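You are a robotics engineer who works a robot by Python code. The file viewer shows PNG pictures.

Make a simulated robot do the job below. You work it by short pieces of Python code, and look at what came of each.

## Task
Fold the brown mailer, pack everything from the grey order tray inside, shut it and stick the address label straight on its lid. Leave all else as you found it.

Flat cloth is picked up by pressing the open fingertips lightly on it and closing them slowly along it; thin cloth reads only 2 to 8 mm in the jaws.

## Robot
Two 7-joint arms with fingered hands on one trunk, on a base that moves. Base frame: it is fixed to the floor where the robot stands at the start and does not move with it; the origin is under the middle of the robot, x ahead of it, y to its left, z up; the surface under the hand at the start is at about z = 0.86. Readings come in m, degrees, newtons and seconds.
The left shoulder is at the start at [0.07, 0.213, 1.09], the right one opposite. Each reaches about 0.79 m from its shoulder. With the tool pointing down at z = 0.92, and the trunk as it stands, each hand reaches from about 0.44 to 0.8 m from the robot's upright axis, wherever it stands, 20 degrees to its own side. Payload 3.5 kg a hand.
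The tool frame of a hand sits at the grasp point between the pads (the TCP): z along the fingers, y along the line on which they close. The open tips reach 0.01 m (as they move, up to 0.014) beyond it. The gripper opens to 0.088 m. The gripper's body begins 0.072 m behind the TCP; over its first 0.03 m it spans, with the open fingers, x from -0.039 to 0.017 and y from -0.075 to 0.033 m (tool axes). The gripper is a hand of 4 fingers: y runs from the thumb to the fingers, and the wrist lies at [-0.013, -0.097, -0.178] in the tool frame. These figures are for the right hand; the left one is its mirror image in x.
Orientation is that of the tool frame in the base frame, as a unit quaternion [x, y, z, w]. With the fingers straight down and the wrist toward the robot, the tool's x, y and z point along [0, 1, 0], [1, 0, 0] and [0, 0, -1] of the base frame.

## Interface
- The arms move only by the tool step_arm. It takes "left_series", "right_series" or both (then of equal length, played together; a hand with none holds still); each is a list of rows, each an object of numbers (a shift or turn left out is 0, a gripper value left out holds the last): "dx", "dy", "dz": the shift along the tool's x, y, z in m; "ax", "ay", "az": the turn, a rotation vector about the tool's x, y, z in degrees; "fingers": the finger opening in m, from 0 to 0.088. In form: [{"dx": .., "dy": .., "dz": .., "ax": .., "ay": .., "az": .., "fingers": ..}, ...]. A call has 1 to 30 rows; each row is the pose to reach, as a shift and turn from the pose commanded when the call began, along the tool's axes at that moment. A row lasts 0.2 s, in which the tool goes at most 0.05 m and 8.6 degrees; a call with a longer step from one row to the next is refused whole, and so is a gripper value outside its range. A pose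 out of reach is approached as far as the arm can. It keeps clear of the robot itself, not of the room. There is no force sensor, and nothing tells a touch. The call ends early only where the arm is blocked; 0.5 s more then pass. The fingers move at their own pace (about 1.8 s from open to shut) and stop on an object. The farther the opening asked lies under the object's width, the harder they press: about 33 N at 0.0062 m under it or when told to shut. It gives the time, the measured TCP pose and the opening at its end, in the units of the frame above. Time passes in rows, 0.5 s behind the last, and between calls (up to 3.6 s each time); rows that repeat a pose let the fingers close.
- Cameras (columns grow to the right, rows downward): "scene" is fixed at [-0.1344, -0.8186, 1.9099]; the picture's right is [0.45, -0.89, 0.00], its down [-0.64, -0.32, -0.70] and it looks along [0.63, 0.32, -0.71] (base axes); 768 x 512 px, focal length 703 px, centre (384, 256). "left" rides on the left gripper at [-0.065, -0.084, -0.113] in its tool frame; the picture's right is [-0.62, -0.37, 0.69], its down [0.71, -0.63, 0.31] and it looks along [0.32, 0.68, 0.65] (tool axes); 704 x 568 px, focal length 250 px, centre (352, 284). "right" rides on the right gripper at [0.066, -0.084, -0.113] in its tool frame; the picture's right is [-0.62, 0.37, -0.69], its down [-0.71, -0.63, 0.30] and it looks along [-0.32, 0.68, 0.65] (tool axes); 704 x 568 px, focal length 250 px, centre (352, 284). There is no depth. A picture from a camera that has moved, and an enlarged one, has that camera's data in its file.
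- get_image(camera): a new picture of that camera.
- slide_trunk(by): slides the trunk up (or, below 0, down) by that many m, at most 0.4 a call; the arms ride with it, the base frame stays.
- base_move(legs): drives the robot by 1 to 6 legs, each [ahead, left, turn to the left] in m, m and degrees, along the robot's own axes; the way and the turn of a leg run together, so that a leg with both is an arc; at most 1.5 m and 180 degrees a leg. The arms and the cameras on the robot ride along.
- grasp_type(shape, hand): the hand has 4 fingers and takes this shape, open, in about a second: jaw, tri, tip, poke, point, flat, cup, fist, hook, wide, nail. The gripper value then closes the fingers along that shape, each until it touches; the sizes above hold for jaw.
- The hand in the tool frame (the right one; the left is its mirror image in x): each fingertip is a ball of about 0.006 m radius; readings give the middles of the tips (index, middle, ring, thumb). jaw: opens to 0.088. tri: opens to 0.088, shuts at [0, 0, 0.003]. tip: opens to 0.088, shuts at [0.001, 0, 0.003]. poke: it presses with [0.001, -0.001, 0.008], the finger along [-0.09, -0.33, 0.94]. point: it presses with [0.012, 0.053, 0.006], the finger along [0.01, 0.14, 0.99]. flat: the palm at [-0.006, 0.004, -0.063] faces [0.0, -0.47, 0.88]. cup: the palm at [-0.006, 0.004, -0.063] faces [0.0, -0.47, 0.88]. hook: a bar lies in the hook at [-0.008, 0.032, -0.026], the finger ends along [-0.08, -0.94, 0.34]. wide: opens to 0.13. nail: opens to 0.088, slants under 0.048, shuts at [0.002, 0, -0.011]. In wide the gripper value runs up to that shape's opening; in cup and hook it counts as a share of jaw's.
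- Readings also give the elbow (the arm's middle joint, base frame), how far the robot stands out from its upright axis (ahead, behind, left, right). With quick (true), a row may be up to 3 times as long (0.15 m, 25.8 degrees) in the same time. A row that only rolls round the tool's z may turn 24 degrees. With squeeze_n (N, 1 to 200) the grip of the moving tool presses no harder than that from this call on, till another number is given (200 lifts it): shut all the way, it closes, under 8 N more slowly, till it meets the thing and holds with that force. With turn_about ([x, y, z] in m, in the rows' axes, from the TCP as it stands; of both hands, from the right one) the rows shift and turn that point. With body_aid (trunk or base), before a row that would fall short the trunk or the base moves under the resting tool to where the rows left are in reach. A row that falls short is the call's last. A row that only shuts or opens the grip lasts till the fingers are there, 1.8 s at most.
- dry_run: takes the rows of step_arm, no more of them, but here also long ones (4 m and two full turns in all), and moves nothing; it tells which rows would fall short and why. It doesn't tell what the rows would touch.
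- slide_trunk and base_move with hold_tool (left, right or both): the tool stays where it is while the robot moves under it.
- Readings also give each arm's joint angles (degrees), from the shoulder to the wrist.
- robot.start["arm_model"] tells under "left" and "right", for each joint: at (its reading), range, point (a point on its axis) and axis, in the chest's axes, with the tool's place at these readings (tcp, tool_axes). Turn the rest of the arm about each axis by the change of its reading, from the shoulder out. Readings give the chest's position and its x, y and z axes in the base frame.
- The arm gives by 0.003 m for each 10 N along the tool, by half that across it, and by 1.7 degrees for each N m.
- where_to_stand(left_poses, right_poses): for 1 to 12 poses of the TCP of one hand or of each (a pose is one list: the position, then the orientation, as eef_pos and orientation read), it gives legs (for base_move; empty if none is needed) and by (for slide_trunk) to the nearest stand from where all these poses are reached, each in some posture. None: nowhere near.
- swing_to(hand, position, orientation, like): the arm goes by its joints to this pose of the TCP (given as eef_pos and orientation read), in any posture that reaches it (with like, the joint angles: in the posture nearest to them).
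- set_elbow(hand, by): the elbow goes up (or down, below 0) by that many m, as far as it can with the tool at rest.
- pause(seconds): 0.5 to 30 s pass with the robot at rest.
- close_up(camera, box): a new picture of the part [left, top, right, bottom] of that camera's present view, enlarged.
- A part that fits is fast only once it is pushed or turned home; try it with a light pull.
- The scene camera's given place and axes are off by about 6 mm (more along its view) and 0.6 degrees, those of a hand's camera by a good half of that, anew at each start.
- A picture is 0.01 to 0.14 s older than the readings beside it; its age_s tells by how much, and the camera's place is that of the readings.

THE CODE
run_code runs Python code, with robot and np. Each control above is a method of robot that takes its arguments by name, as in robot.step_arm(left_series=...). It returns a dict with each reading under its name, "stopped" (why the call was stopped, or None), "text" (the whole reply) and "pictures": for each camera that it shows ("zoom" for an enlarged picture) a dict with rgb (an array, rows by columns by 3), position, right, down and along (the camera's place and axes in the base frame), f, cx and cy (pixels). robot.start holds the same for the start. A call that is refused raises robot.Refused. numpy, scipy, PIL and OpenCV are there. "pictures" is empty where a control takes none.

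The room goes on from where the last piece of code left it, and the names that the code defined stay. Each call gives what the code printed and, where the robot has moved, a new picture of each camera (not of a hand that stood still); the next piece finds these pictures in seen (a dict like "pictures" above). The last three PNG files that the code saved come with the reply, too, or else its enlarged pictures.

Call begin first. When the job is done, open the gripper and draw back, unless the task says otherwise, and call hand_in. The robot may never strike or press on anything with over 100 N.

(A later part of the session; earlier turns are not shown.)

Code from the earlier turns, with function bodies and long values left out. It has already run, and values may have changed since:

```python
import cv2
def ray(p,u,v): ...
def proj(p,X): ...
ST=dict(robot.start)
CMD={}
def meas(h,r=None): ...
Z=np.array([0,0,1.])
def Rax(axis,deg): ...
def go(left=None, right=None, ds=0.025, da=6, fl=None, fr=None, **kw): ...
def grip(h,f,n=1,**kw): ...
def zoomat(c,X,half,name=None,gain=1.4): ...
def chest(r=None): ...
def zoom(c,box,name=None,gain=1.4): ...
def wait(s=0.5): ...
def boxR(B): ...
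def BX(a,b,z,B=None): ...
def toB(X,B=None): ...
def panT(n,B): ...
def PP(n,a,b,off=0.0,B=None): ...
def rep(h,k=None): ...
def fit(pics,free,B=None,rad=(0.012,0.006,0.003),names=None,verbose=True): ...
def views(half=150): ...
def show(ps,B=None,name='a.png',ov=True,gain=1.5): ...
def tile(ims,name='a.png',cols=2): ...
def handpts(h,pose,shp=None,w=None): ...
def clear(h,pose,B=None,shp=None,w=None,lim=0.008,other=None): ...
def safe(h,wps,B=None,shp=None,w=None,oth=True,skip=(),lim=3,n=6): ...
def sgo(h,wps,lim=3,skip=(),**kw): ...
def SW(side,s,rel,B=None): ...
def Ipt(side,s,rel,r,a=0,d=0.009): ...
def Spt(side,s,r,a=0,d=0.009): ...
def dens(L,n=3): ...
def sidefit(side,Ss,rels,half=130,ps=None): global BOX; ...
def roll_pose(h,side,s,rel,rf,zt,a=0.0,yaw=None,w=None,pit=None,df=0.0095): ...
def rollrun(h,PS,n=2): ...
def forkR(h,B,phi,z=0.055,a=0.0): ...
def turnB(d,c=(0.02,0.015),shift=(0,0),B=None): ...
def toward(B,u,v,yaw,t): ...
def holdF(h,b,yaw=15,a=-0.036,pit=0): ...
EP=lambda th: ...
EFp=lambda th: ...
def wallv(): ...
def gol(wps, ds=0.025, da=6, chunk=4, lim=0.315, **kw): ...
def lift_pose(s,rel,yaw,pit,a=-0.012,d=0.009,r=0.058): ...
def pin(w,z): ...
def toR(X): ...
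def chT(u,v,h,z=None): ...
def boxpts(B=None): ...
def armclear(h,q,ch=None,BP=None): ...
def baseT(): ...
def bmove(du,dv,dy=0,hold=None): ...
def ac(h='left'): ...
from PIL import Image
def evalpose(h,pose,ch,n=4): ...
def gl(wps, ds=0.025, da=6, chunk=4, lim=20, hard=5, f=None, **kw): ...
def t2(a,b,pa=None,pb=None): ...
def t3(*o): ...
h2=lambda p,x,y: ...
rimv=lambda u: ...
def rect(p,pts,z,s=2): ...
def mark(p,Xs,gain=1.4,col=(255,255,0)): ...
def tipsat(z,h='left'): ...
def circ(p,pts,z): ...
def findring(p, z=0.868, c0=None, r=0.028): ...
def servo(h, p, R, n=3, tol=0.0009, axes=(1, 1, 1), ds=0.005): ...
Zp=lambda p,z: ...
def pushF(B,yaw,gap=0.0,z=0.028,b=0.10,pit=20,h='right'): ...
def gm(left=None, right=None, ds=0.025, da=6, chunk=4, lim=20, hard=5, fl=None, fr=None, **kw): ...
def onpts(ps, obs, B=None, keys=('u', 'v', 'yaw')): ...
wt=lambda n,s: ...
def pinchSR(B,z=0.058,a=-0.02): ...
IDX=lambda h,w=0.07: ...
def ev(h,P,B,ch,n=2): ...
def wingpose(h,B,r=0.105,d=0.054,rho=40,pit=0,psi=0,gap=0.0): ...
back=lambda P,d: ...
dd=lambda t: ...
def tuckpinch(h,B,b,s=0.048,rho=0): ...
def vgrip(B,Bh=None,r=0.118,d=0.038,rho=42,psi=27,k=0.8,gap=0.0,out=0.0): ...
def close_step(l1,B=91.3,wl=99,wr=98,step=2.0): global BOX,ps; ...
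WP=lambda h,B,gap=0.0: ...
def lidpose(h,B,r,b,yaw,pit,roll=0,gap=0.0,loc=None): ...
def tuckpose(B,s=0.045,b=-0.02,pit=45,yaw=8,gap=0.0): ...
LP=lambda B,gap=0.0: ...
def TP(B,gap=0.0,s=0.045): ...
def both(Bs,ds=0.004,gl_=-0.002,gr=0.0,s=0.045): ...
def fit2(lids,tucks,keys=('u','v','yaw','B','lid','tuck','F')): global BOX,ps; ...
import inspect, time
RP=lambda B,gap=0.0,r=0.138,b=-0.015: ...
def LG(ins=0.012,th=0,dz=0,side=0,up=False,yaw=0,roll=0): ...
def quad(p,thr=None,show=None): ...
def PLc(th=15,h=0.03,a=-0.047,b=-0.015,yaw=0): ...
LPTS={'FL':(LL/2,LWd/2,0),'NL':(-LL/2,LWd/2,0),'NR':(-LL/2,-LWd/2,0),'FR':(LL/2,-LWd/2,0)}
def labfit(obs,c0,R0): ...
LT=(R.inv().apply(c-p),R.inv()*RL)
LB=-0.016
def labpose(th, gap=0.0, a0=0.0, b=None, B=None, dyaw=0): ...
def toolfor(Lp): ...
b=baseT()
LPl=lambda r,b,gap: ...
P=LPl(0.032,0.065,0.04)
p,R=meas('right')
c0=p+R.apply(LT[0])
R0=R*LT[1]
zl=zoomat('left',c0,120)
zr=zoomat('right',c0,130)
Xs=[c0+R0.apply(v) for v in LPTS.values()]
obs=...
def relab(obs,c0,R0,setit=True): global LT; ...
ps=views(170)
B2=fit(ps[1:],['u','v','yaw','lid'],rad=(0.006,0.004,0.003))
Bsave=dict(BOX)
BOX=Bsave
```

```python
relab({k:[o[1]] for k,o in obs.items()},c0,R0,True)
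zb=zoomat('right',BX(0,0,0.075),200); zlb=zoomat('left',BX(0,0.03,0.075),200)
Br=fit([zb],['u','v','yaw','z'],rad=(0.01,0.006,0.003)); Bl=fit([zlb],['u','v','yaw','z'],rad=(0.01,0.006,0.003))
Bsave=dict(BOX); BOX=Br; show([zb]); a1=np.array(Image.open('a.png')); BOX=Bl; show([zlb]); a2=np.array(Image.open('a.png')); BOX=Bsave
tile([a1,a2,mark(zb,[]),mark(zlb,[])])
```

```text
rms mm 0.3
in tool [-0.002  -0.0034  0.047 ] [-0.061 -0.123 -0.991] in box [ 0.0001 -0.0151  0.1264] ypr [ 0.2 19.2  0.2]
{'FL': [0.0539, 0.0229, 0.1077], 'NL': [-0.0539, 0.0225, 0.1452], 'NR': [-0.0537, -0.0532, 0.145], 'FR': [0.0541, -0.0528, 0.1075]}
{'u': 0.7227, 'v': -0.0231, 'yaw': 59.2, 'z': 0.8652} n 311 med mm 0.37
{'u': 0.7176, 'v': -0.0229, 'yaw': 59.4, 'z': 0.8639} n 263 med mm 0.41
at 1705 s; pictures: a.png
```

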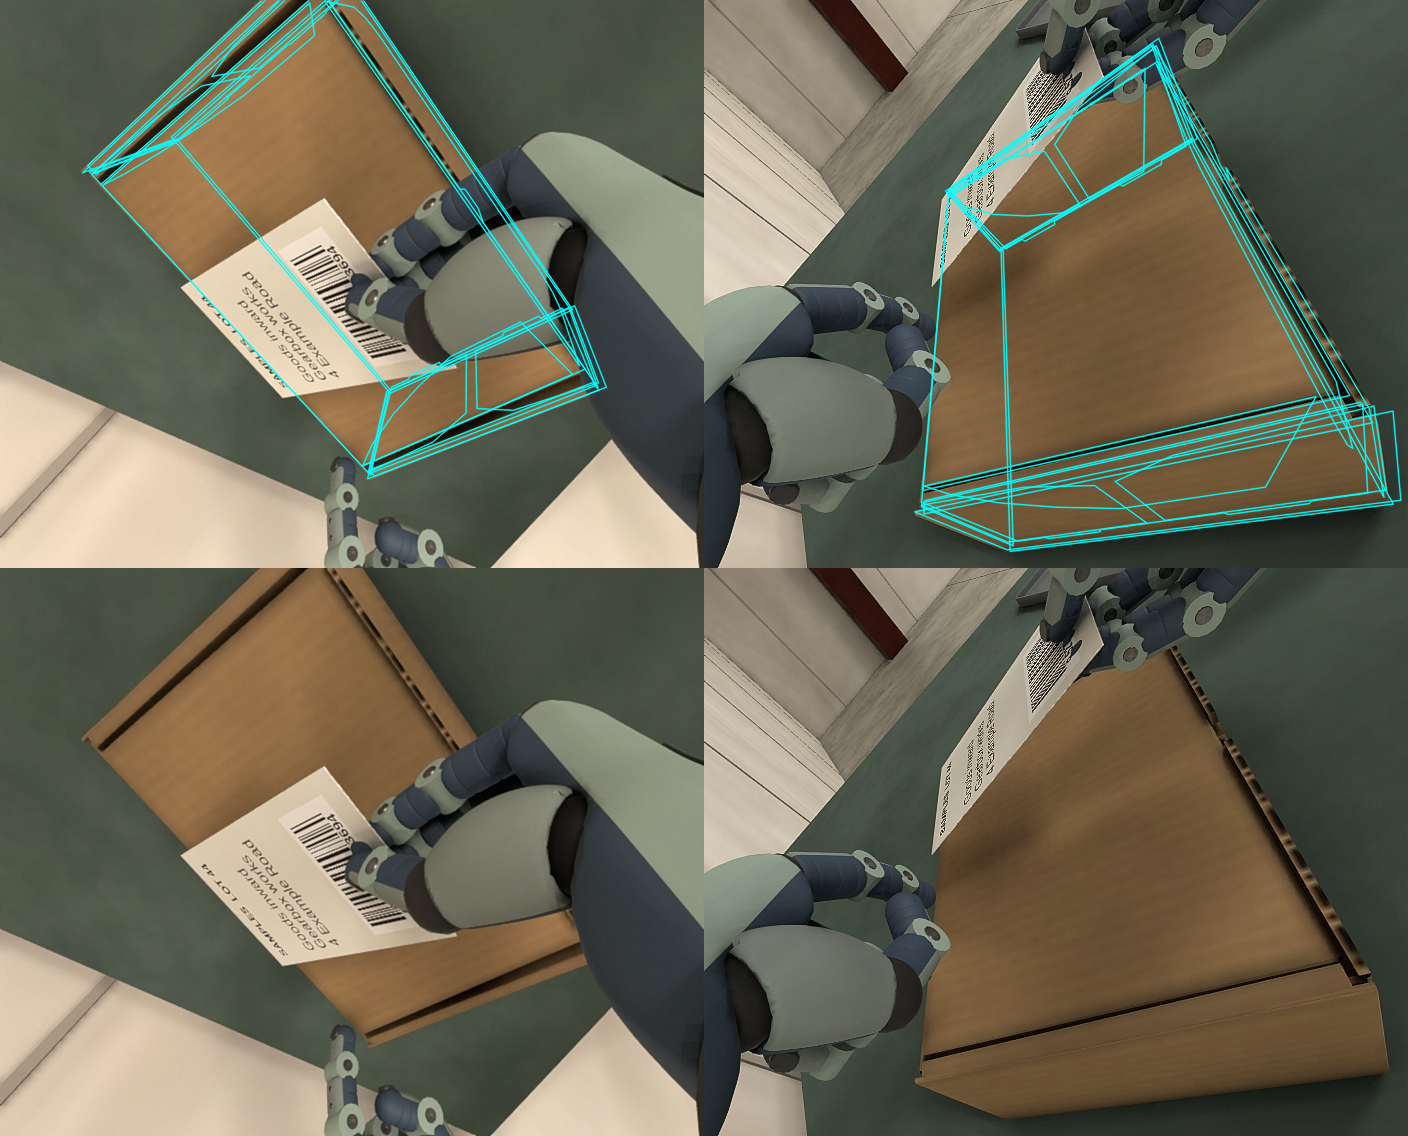

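```python
P=toolfor(labpose(19,gap=0.007,B=Br))
print(clear('right',toolfor(labpose(19,gap=0.0,B=Br)),Br,'jaw',0.01,lim=0.015))
print(gm(right=P,ds=0.006,da=2,chunk=10)); wait(); rep('right')
def labview(name='a.png'):
    global zl,zr,c0,R0
    p,R=meas('right'); c0=p+R.apply(LT[0]); R0=R*LT[1]
    zl=zoomat('left',c0,130); zr=zoomat('right',c0,130)
    Xs=[c0+R0.apply(v) for v in LPTS.values()]
    print({k:toB(X,Br).round(4).tolist() for k,X in zip(LPTS,Xs)},(boxR(Br).inv()*R0).as_euler('ZYX',degrees=True).round(1))
    tile([mark(zl,Xs,1.4),mark(zr,Xs,1.3)],name)
labview()
```

```text
{'ring-F': 5, 'mid-F': 4, 'ringtip-lid': 10, 'midtip-lid': 11, 'mid-lid': 8, 'ring-lid': 8, 'ring-tuck': 9, 'mid-tuck': 9}
{}
r cmd [ 0.7154 -0.0688  0.9779] err [0.9 0.3 1.6] idx [ 0.7218 -0.0696  0.9765] mid [ 0.7097 -0.0621  0.9763] thumb [ 0.718  -0.0649  0.9836] w 0.0001
{'FL': [0.0575, 0.0213, 0.0841], 'NL': [-0.0517, 0.0213, 0.1177], 'NR': [-0.0517, -0.0544, 0.1175], 'FR': [0.0574, -0.0544, 0.084]} [-0.  17.1  0.1]
at 1706 s; pictures: scene, right, a.png
```

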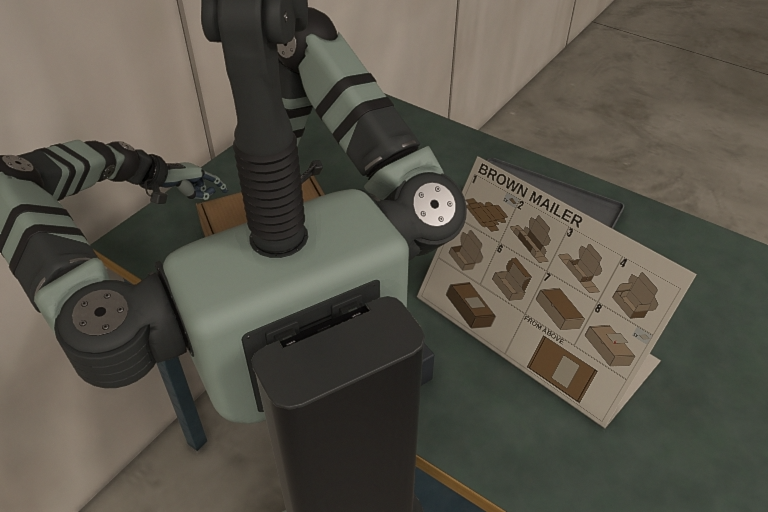

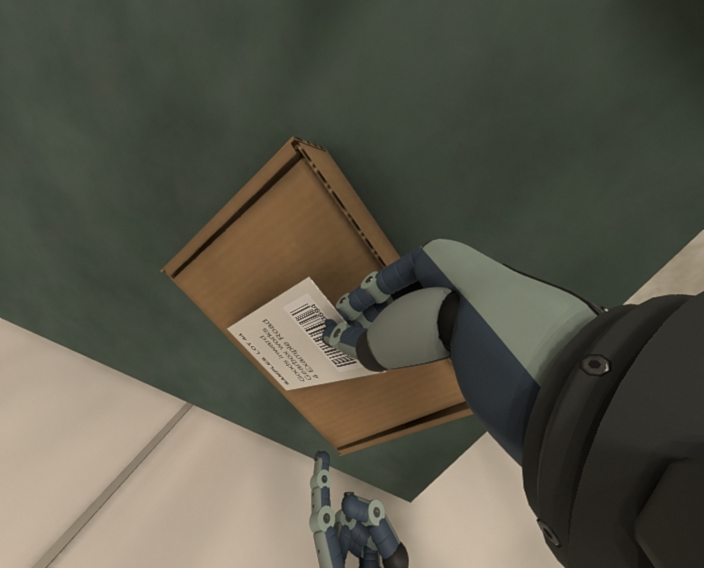

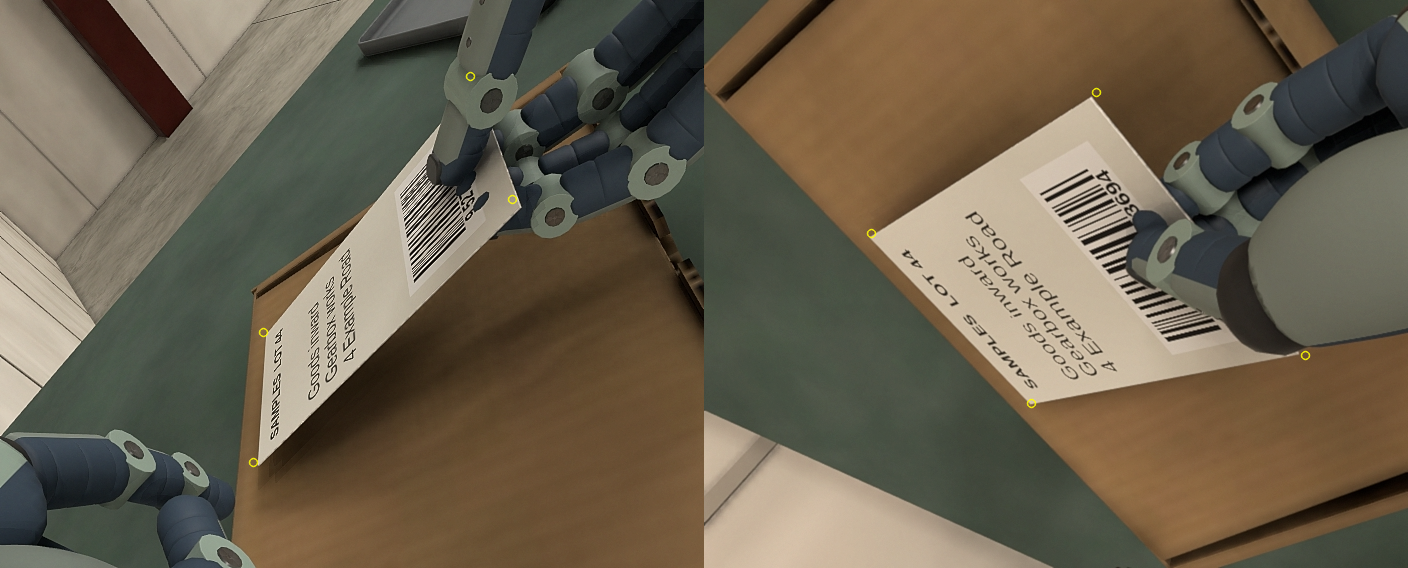

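```python
zb=zoomat('right',BX(0,0,0.075),220); zlb=zoomat('left',BX(0,0.03,0.075),200)
Br=fit([zb],['u','v','yaw','z'],B=Br,rad=(0.004,0.003)); Bl=fit([zlb],['u','v','yaw','z'],B=Bl,rad=(0.004,0.003))
def rayB(p,u,v,B):
    o,d=ray(p,u,v); return toB(o,B),boxR(B).inv().apply(d)
def triB(*rs):
    A=np.zeros((3,3));b=np.zeros(3)
    for o,d in rs: M=np.eye(3)-np.outer(d,d); A+=M;b+=M@o
    X=np.linalg.solve(A,b); return X.round(4),[round(float(np.linalg.norm(np.cross(X-o,d))),4) for o,d in rs]
for k,(a,b) in {'FL':((258,465),(1033-704,404)),'FR':((266,335),(872-704,236)),'NL':((521,206),(1302-704,352))}.items():
    print(k,triB(rayB(zl,*a,Bl),rayB(zr,*b,Br)))
print('lid top at far edge',toB(PP('lid',0.1535+0.0215,0,-0.003)))
z=zoom('left',[335,235,405,292],'z0.png',1.8)
```

```text
{'u': 0.7223, 'v': -0.0217, 'yaw': 59.3, 'z': 0.8638} n 319 med mm 0.35
{'u': 0.7178, 'v': -0.0227, 'yaw': 59.5, 'z': 0.8632} n 300 med mm 0.50
FL (array([0.0561, 0.0206, 0.0864]), [0.0005, 0.0005])
FR (array([ 0.0567, -0.0547,  0.0861]), [0.0004, 0.0004])
NL (array([-0.0511,  0.0201,  0.1181]), [0.0007, 0.0007])
lid top at far edge [ 0.057  -0.      0.0746]
at 1706 s; pictures: z0.png
```

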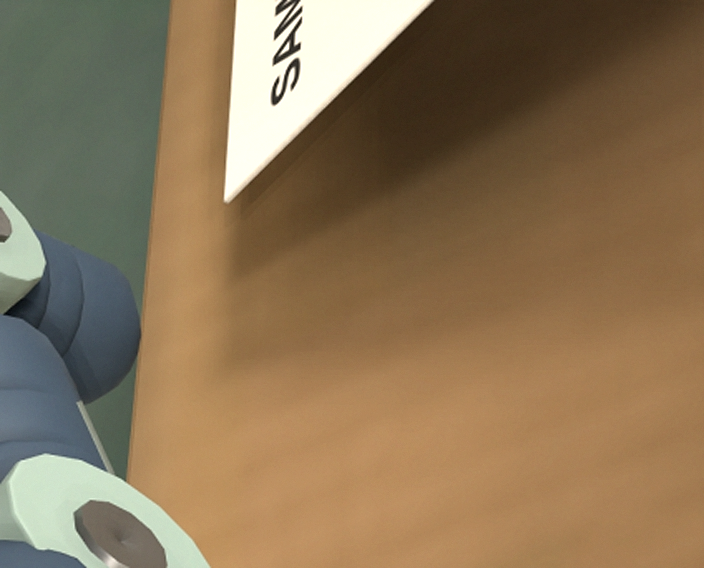

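```python
p,R=CMD['right']
aB=(BX(1,0,0)-BX(0,0,0)); bB=(BX(0,1,0)-BX(0,0,0))
R2=Rax(bB,2.0)*R
go(right=(p-Z*0.006+aB*0.0015,R2),ds=0.002,da=0.7); wait(); rep('right')
labview()
z=zoom('left',[335,235,405,292],'z0.png',1.8)
```

```text
r cmd [ 0.7162 -0.0675  0.9719] err [0.5 0.9 2.4] idx [ 0.7225 -0.0681  0.971 ] mid [ 0.7097 -0.0612  0.9705] thumb [ 0.7184 -0.0629  0.9783] w 0.0001
{'FL': [0.0575, 0.0203, 0.077], 'NL': [-0.0506, 0.0209, 0.114], 'NR': [-0.0509, -0.0548, 0.1143], 'FR': [0.0571, -0.0554, 0.0773]} [-0.3 18.9 -0.2]
at 1708 s; pictures: scene, right, a.png, z0.png
```

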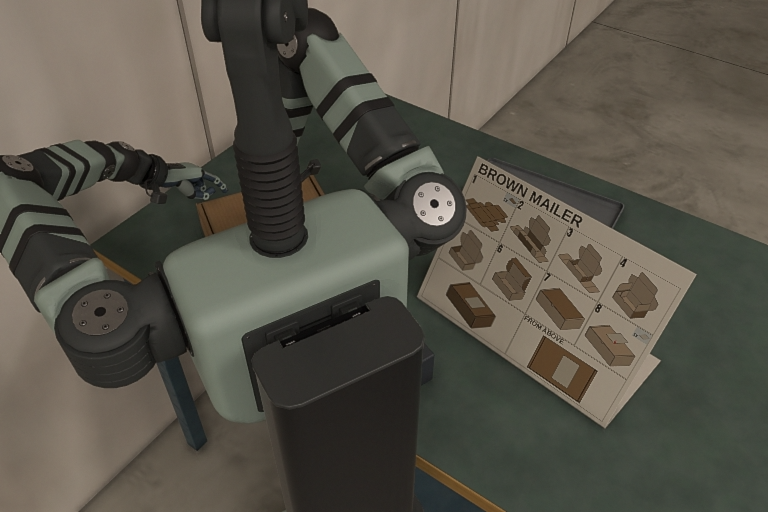

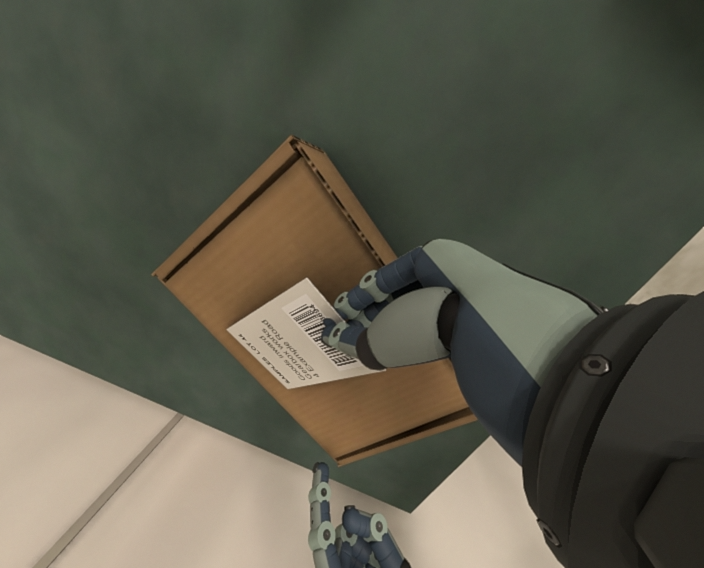

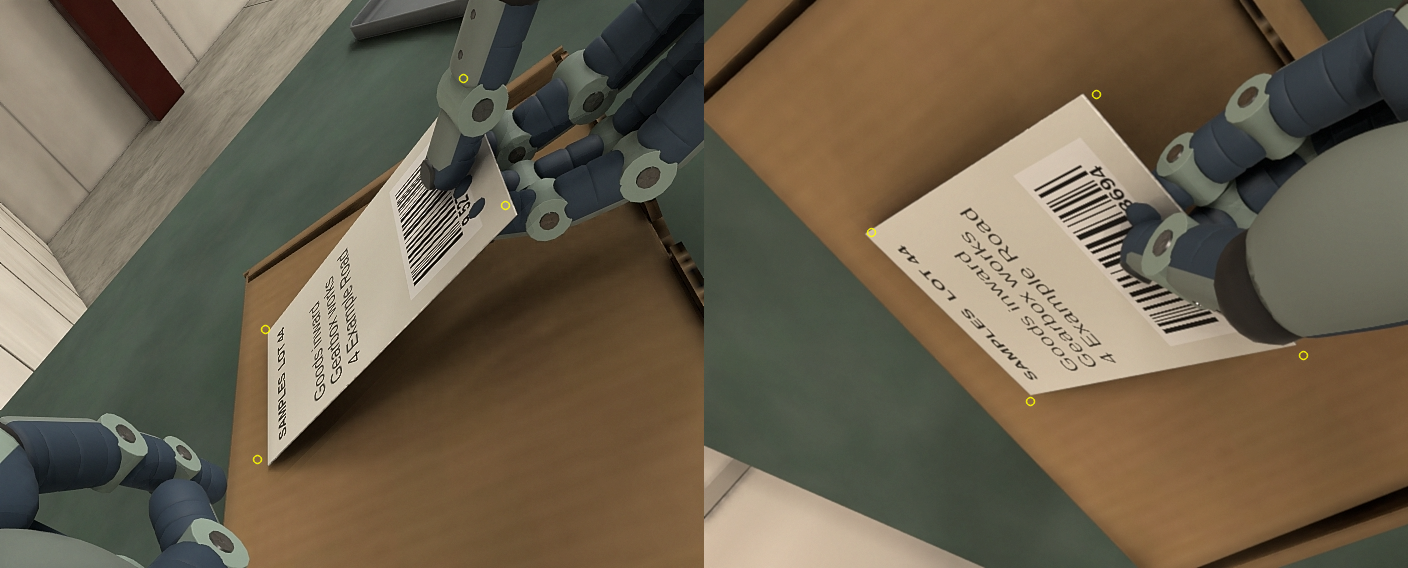

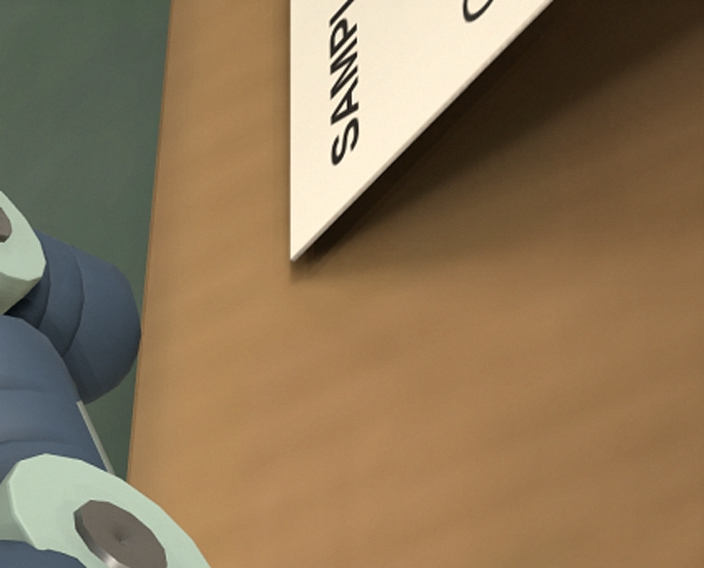

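```python
for k,(a,b) in {'FL':((269,466),(1032-704,395)),'FR':((268,329),(866-704,234)),'NL':((517,211),(1296-704,346))}.items():
    print(k,triB(rayB(zl,*a,Bl),rayB(zr,*b,Br)))
p,R=CMD['right']
go(right=(p-Z*0.0025,R),ds=0.001,da=0.7); wait(); rep('right')
labview()
z=zoom('left',[335,235,405,292],'z0.png',1.8)
z=zoomat('left',BX(-0.07,-0.01,0.085),50,'z1.png',1.8)
```

```text
FL (array([0.0571, 0.0199, 0.0749]), [0.0, 0.0])
FR (array([ 0.0573, -0.0559,  0.0789]), [0.0, 0.0])
NL (array([-0.0493,  0.0194,  0.1121]), [0.0002, 0.0002])
r cmd [ 0.7162 -0.0675  0.9694] err [0.3 1.  1.4] idx [ 0.7215 -0.0674  0.9674] mid [ 0.7095 -0.0611  0.967 ] thumb [ 0.7182 -0.0629  0.9748] w 0.0001
{'FL': [0.0574, 0.0205, 0.0735], 'NL': [-0.0506, 0.0212, 0.1105], 'NR': [-0.051, -0.0545, 0.1108], 'FR': [0.0571, -0.0552, 0.0738]} [-0.3 18.9 -0.2]
at 1710 s; pictures: scene, right, a.png, z0.png, z1.png
```

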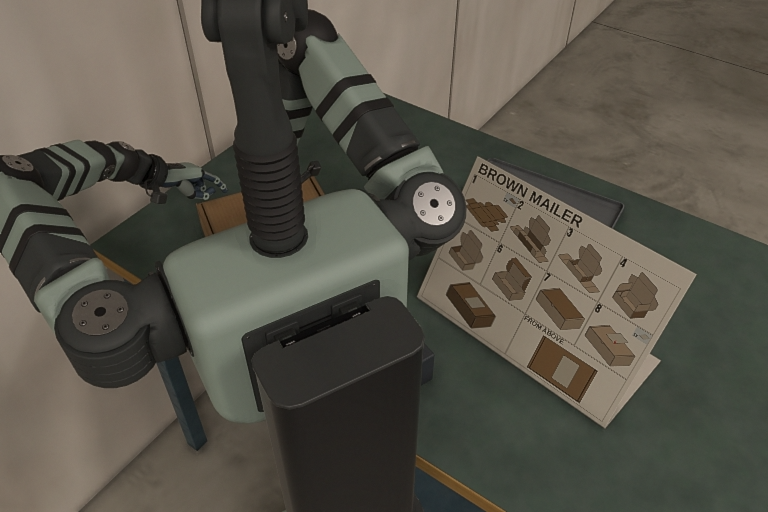

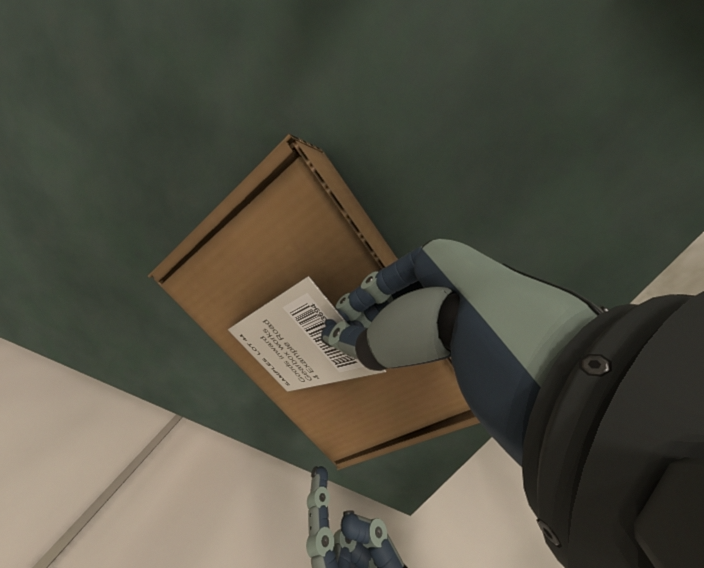

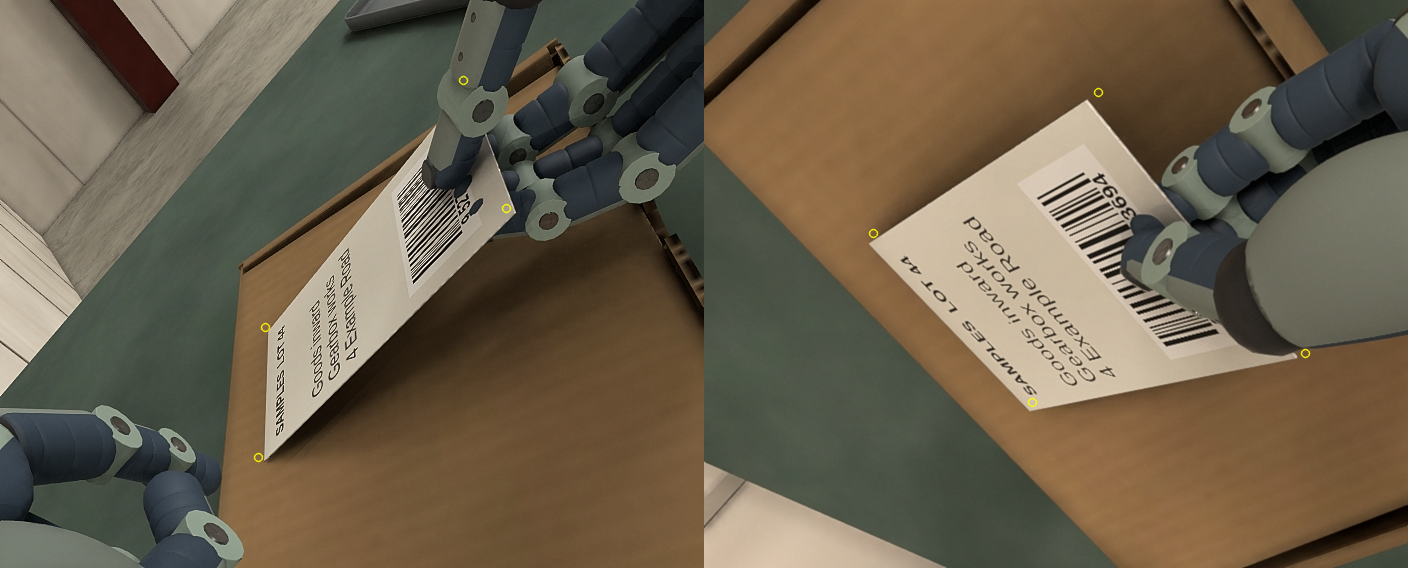

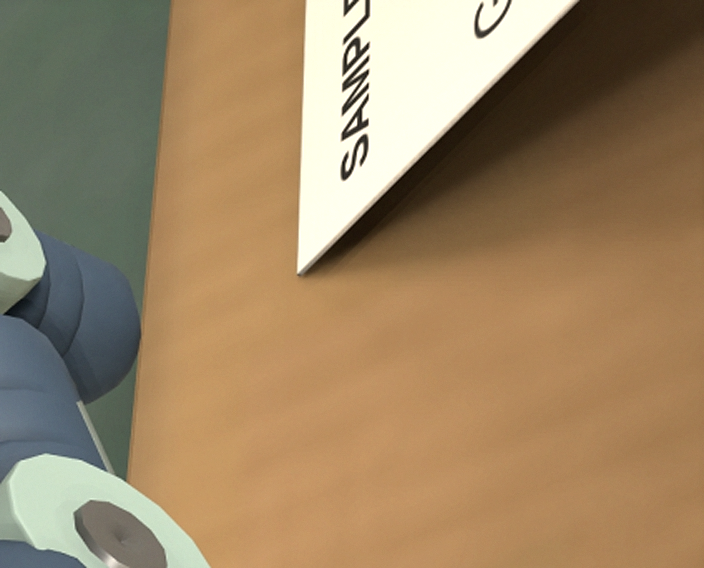

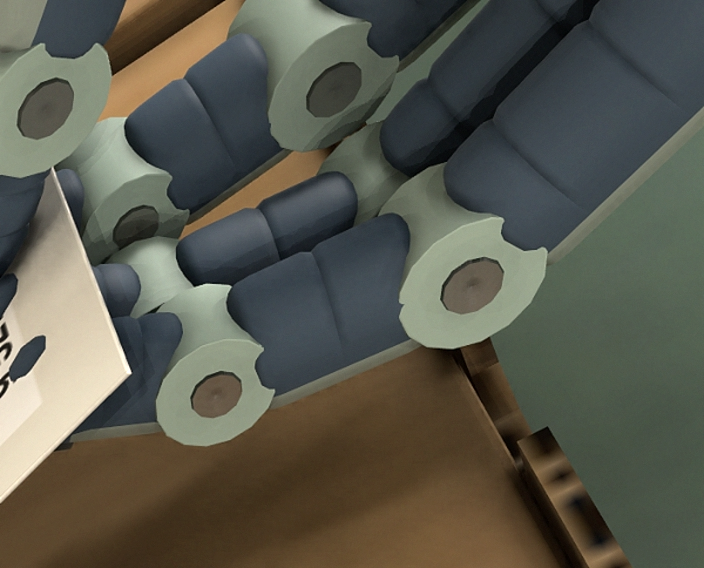

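```python
for k,(a,b) in {'FL':((265,461),(1031-704,410)),'FR':((268,333),(869-704,244)),'NL':((515,212),(1297-704,358))}.items():
    print(k,triB(rayB(zl,*a,Bl),rayB(zr,*b,Br)))
p,R=CMD['right']
grip('right',0.004,n=2); wait(); rep('right')
labview('z0.png')
grip('right',0.008,n=2); wait(); rep('right')
labview()
```

```text
FL (array([0.0568, 0.0218, 0.0755]), [0.0007, 0.0007])
FR (array([ 0.0586, -0.0531,  0.0749]), [0.001, 0.001])
NL (array([-0.0487,  0.0212,  0.1107]), [0.0003, 0.0003])
r cmd [ 0.7162 -0.0675  0.9694] err [0.3 1.  1.4] idx [ 0.7216 -0.0694  0.9638] mid [ 0.7092 -0.0616  0.9621] thumb [ 0.7182 -0.0618  0.9772] w 0.0032
{'FL': [0.0574, 0.0205, 0.0735], 'NL': [-0.0506, 0.0212, 0.1105], 'NR': [-0.051, -0.0545, 0.1108], 'FR': [0.0571, -0.0552, 0.0738]} [-0.3 18.9 -0.2]
r cmd [ 0.7162 -0.0675  0.9694] err [0.3 1.  1.4] idx [ 0.7224 -0.0711  0.9615] mid [ 0.7089 -0.0634  0.959 ] thumb [ 0.7184 -0.06    0.9796] w 0.0071
{'FL': [0.0574, 0.0205, 0.0735], 'NL': [-0.0506, 0.0212, 0.1105], 'NR': [-0.051, -0.0545, 0.1108], 'FR': [0.0571, -0.0552, 0.0738]} [-0.3 18.9 -0.2]
at 1713 s; pictures: scene, right, z0.png, a.png
```

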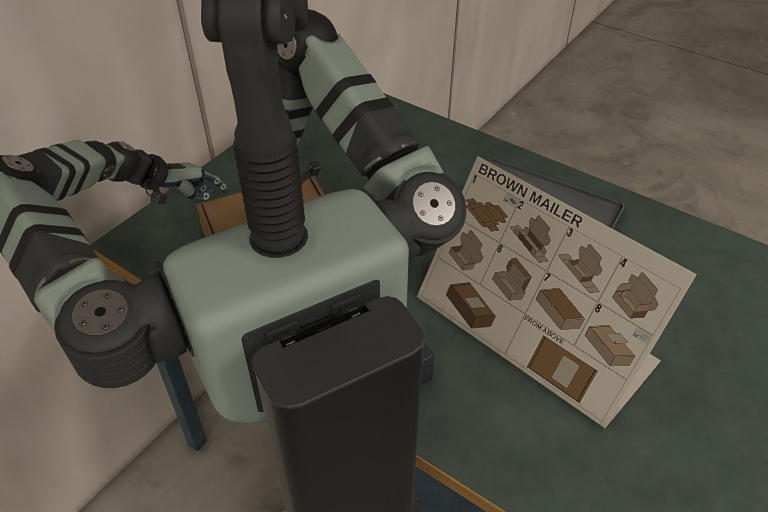

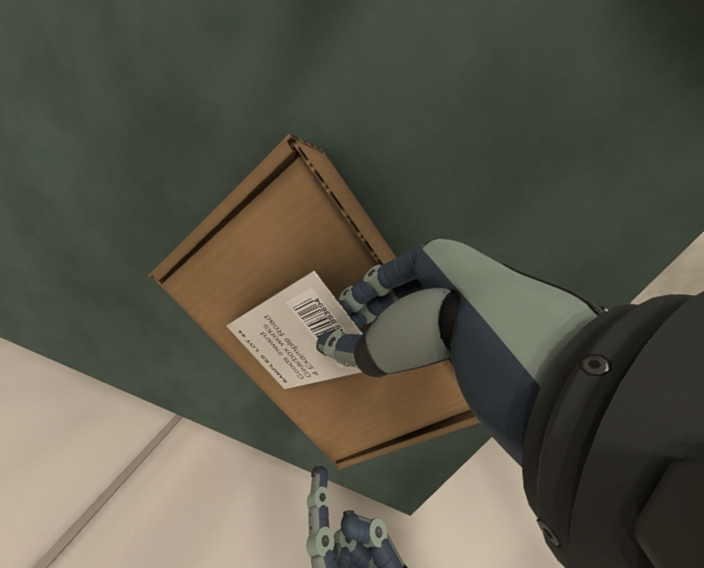

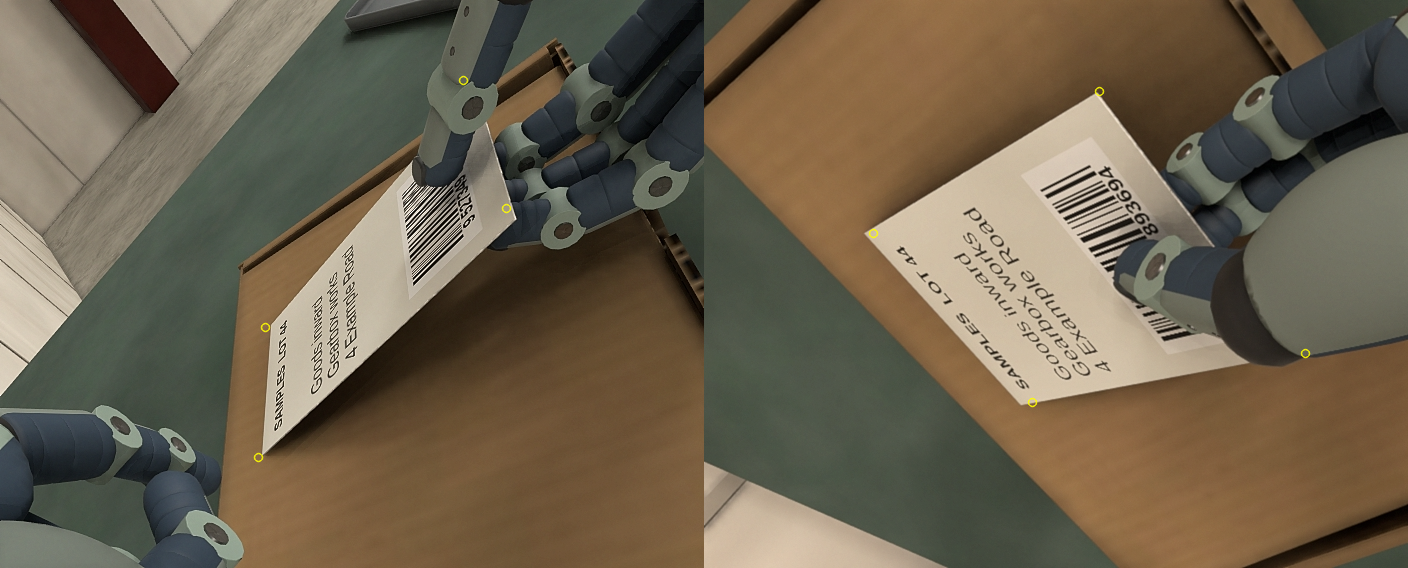

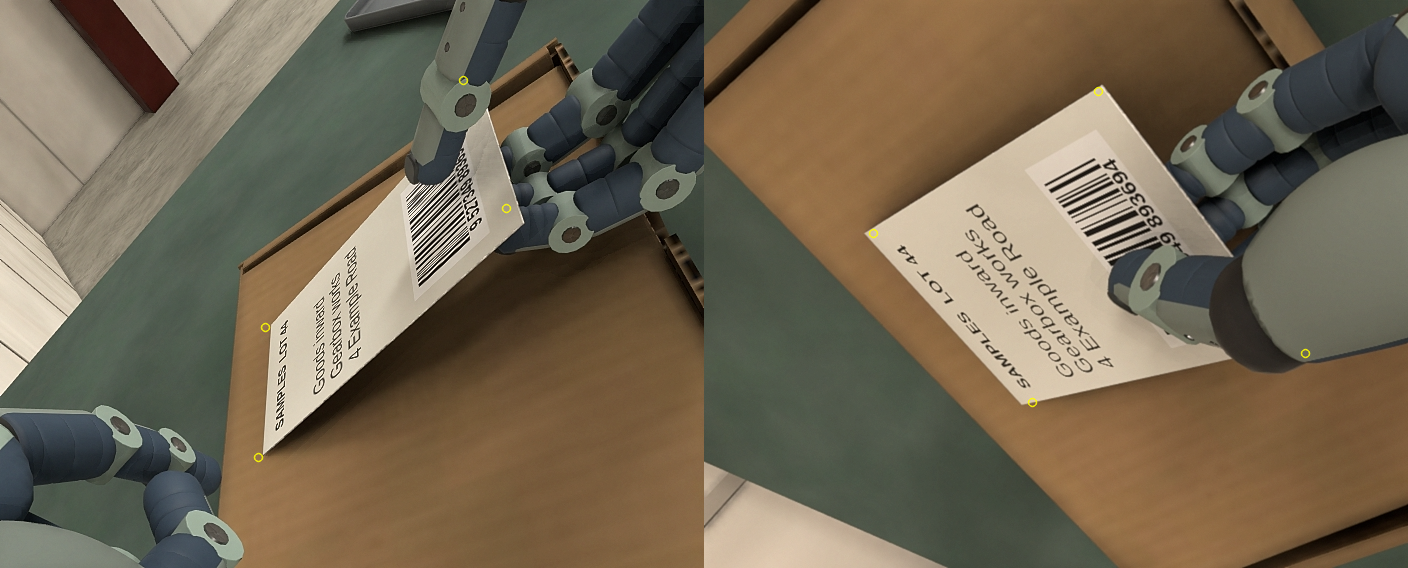

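```python
for k,(a,b) in {'FL':((263,455),(1022-704,405)),'FR':((271,327),(865-704,234))}.items():
    print(k,triB(rayB(zl,*a,Bl),rayB(zr,*b,Br)))
c,RL=labfit({'FL':[(zr,1022-704,405)],'FR':[(zr,865-704,234)],'NR':[(zr,1103-704,85)]},c0,R0); print(toB(c,Br).round(4),(boxR(Br).inv()*RL).as_euler('ZYX',degrees=True).round(1))
c,RL=labfit({'FL':[(zl,263,455)],'FR':[(zl,271,327)],'NL':[(zl,524,221)],'NR':[(zl,488,110)]},c0,R0); print(toB(c,Bl).round(4),(boxR(Bl).inv()*RL).as_euler('ZYX',degrees=True).round(1))
z=zoom('left',[335,180,475,293],'z0.png',1.6)
p,R=CMD['right']
go(right=(p-aB*0.004,R),ds=0.001); wait(); rep('right')
z=zoom('left',[335,180,475,293],'z1.png',1.6)
```

```text
FL (array([0.0578, 0.0185, 0.0758]), [0.0009, 0.0009])
FR (array([ 0.0572, -0.0562,  0.0748]), [0.001, 0.001])
rms mm 0.0
[ 0.005  -0.0176  0.0903] [-0.9 16.2  0.2]
rms mm 0.68
[ 0.0055 -0.0257  0.0839] [ 0.1 14.3  2.4]
r cmd [ 0.7142 -0.0709  0.9694] err [2.2 0.3 0.2] idx [ 0.7222 -0.0752  0.9603] mid [ 0.7087 -0.0675  0.9578] thumb [ 0.7183 -0.0642  0.9784] w 0.0071
at 1714 s; pictures: scene, z0.png, z1.png
```

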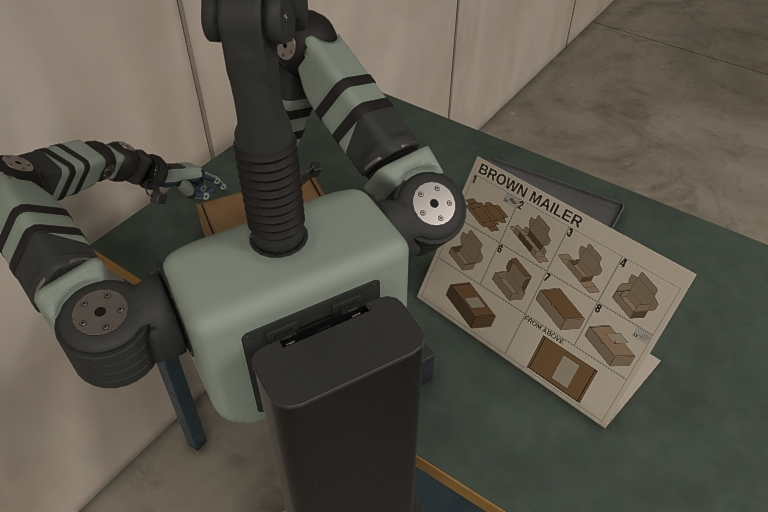

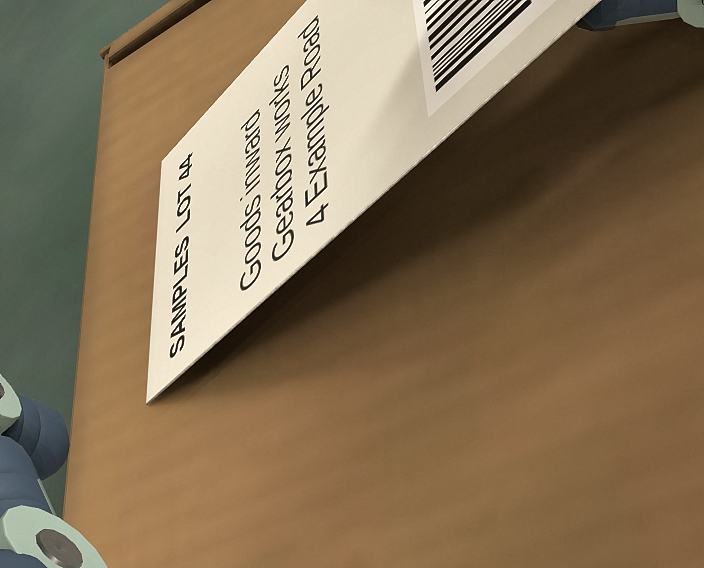

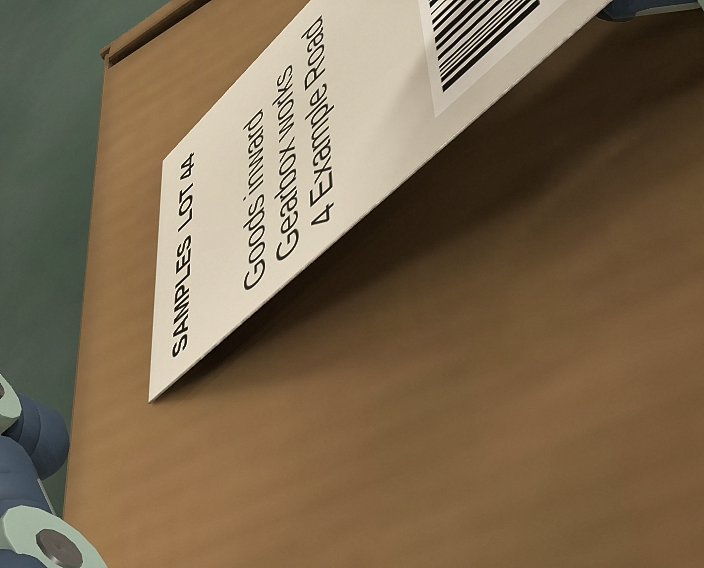

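```python
p,R=CMD['right']
go(right=(p-aB*0.008,R),ds=0.001); wait(); rep('right')
z=zoom('left',[335,120,535,293],'z0.png',1.6)
go(right=(p-aB*0.026,R),ds=0.001); wait(); rep('right')
z=zoom('left',[335,120,535,293],'z1.png',1.6)
```

```text
r cmd [ 0.7101 -0.0778  0.9694] err [-0.9  1.9  1.4] idx [ 0.7151 -0.0805  0.9615] mid [ 0.7016 -0.0728  0.959 ] thumb [ 0.7112 -0.0694  0.9796] w 0.0071
r cmd [ 0.7009 -0.0933  0.9694] err [-1.   1.1  0.5] idx [ 0.7058 -0.0968  0.9606] mid [ 0.6924 -0.0891  0.958 ] thumb [ 0.7019 -0.0858  0.9787] w 0.0071
at 1721 s; pictures: scene, right, z0.png, z1.png
```

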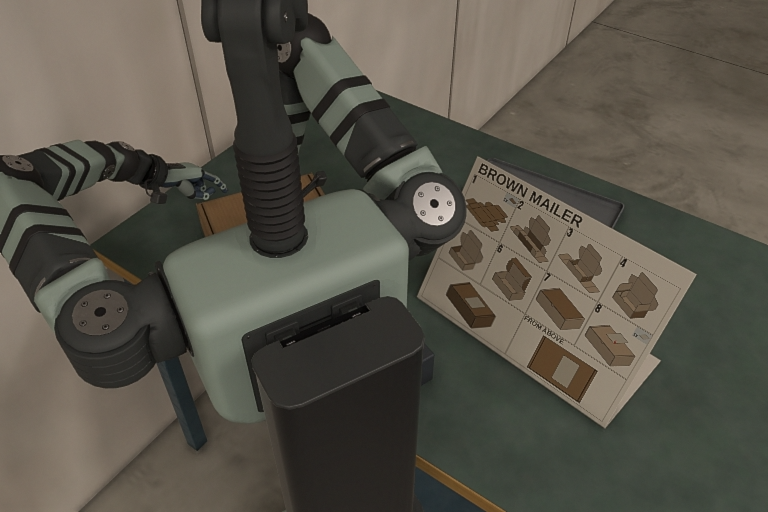

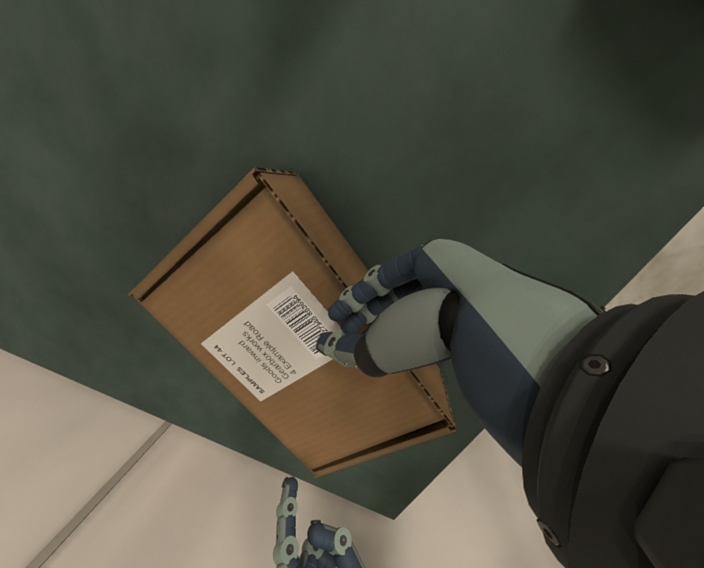

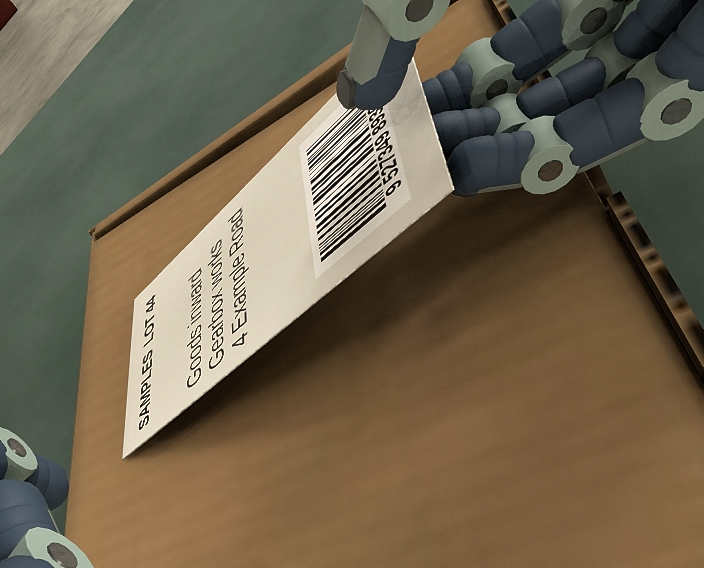

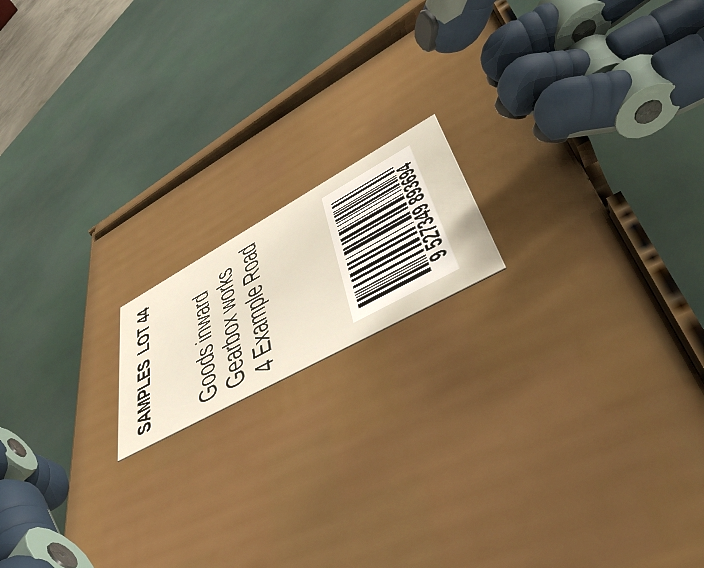

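```python
p,R=CMD['right']
print(gm(right=(p+Z*0.06+aB*0.03+bB*0.01,R),ds=0.01,chunk=10)); wait(); rep('right')
def topview(p,B,name=None,s=3000,half=(0.1,0.145),gain=1.4):
    # the lid's plane seen from above: a upward, b to the left
    a=np.arange(half[0],-half[0],-1/s); b=np.arange(half[1],-half[1],-1/s)
    A,Bb=np.meshgrid(a,b,indexing='ij'); Rl,tl=panT('lid',B)
    X=(Rl@np.stack([0.1535+0.0785-A.ravel(),Bb.ravel(),np.full(A.size,-0.0035)])).T+tl
    uv=proj(p,X).reshape(A.shape+(2,)).astype(np.float32)-0.5
    im=cv2.remap(p['rgb'],uv[...,0],uv[...,1],cv2.INTER_CUBIC)
    im=np.clip(im*float(gain),0,255).astype(np.uint8)
    if name: Image.fromarray(im).save(name)
    return im
def labmeas(im,s=3000,half=(0.1,0.145)):
    f=cv2.GaussianBlur(im.astype(np.float32),(0,0),1.2); m=((f[...,2]/(f[...,0]+1)>0.62)&(f[...,0]>120)).astype(np.uint8)
    m=cv2.morphologyEx(m,cv2.MORPH_OPEN,np.ones((5,5),np.uint8))
    cs,_=cv2.findContours(m,cv2.RETR_EXTERNAL,cv2.CHAIN_APPROX_NONE)
    c=[c for c in cs if cv2.pointPolygonTest(c,(half[1]*s+50,half[0]*s),False)>=0][0]
    (x,y),(w,h),an=cv2.minAreaRect(c); an=(an+45)%90-45
    print('label a,b',round(half[0]-y/s,4),round(half[1]-x/s,4),'size',round(w/s,4),round(h/s,4),'yaw',round(-an,2))
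zb=zoomat('right',BX(0,0,0.075),190); zlb=zoomat('left',BX(0,0.03,0.075),200)
Br=fit([zb],['u','v','yaw','z'],B=Br,rad=(0.006,0.004,0.003)); Bl=fit([zlb],['u','v','yaw','z'],B=Bl,rad=(0.004,0.003))
i1=topview(zb,Br); i2=topview(zlb,Bl); tile([i1,i2],cols=1)
labmeas(i1); labmeas(i2)
```

```text
{}
r cmd [ 0.7076 -0.0624  1.0294] err [ 1.6 -0.8  0.2] idx [ 0.715  -0.0677  1.0202] mid [ 0.7015 -0.06    1.0178] thumb [ 0.7112 -0.0567  1.0384] w 0.0071
{'u': 0.7238, 'v': -0.0228, 'yaw': 59.4, 'z': 0.8659} n 331 med mm 0.28
{'u': 0.7176, 'v': -0.023, 'yaw': 59.4, 'z': 0.8634} n 385 med mm 0.47
label a,b -0.0011 -0.0192 size 0.1205 0.0807 yaw 1.49
label a,b 0.0034 -0.0204 size 0.1129 0.0758 yaw 2.03
at 1723 s; pictures: scene, right, a.png
```

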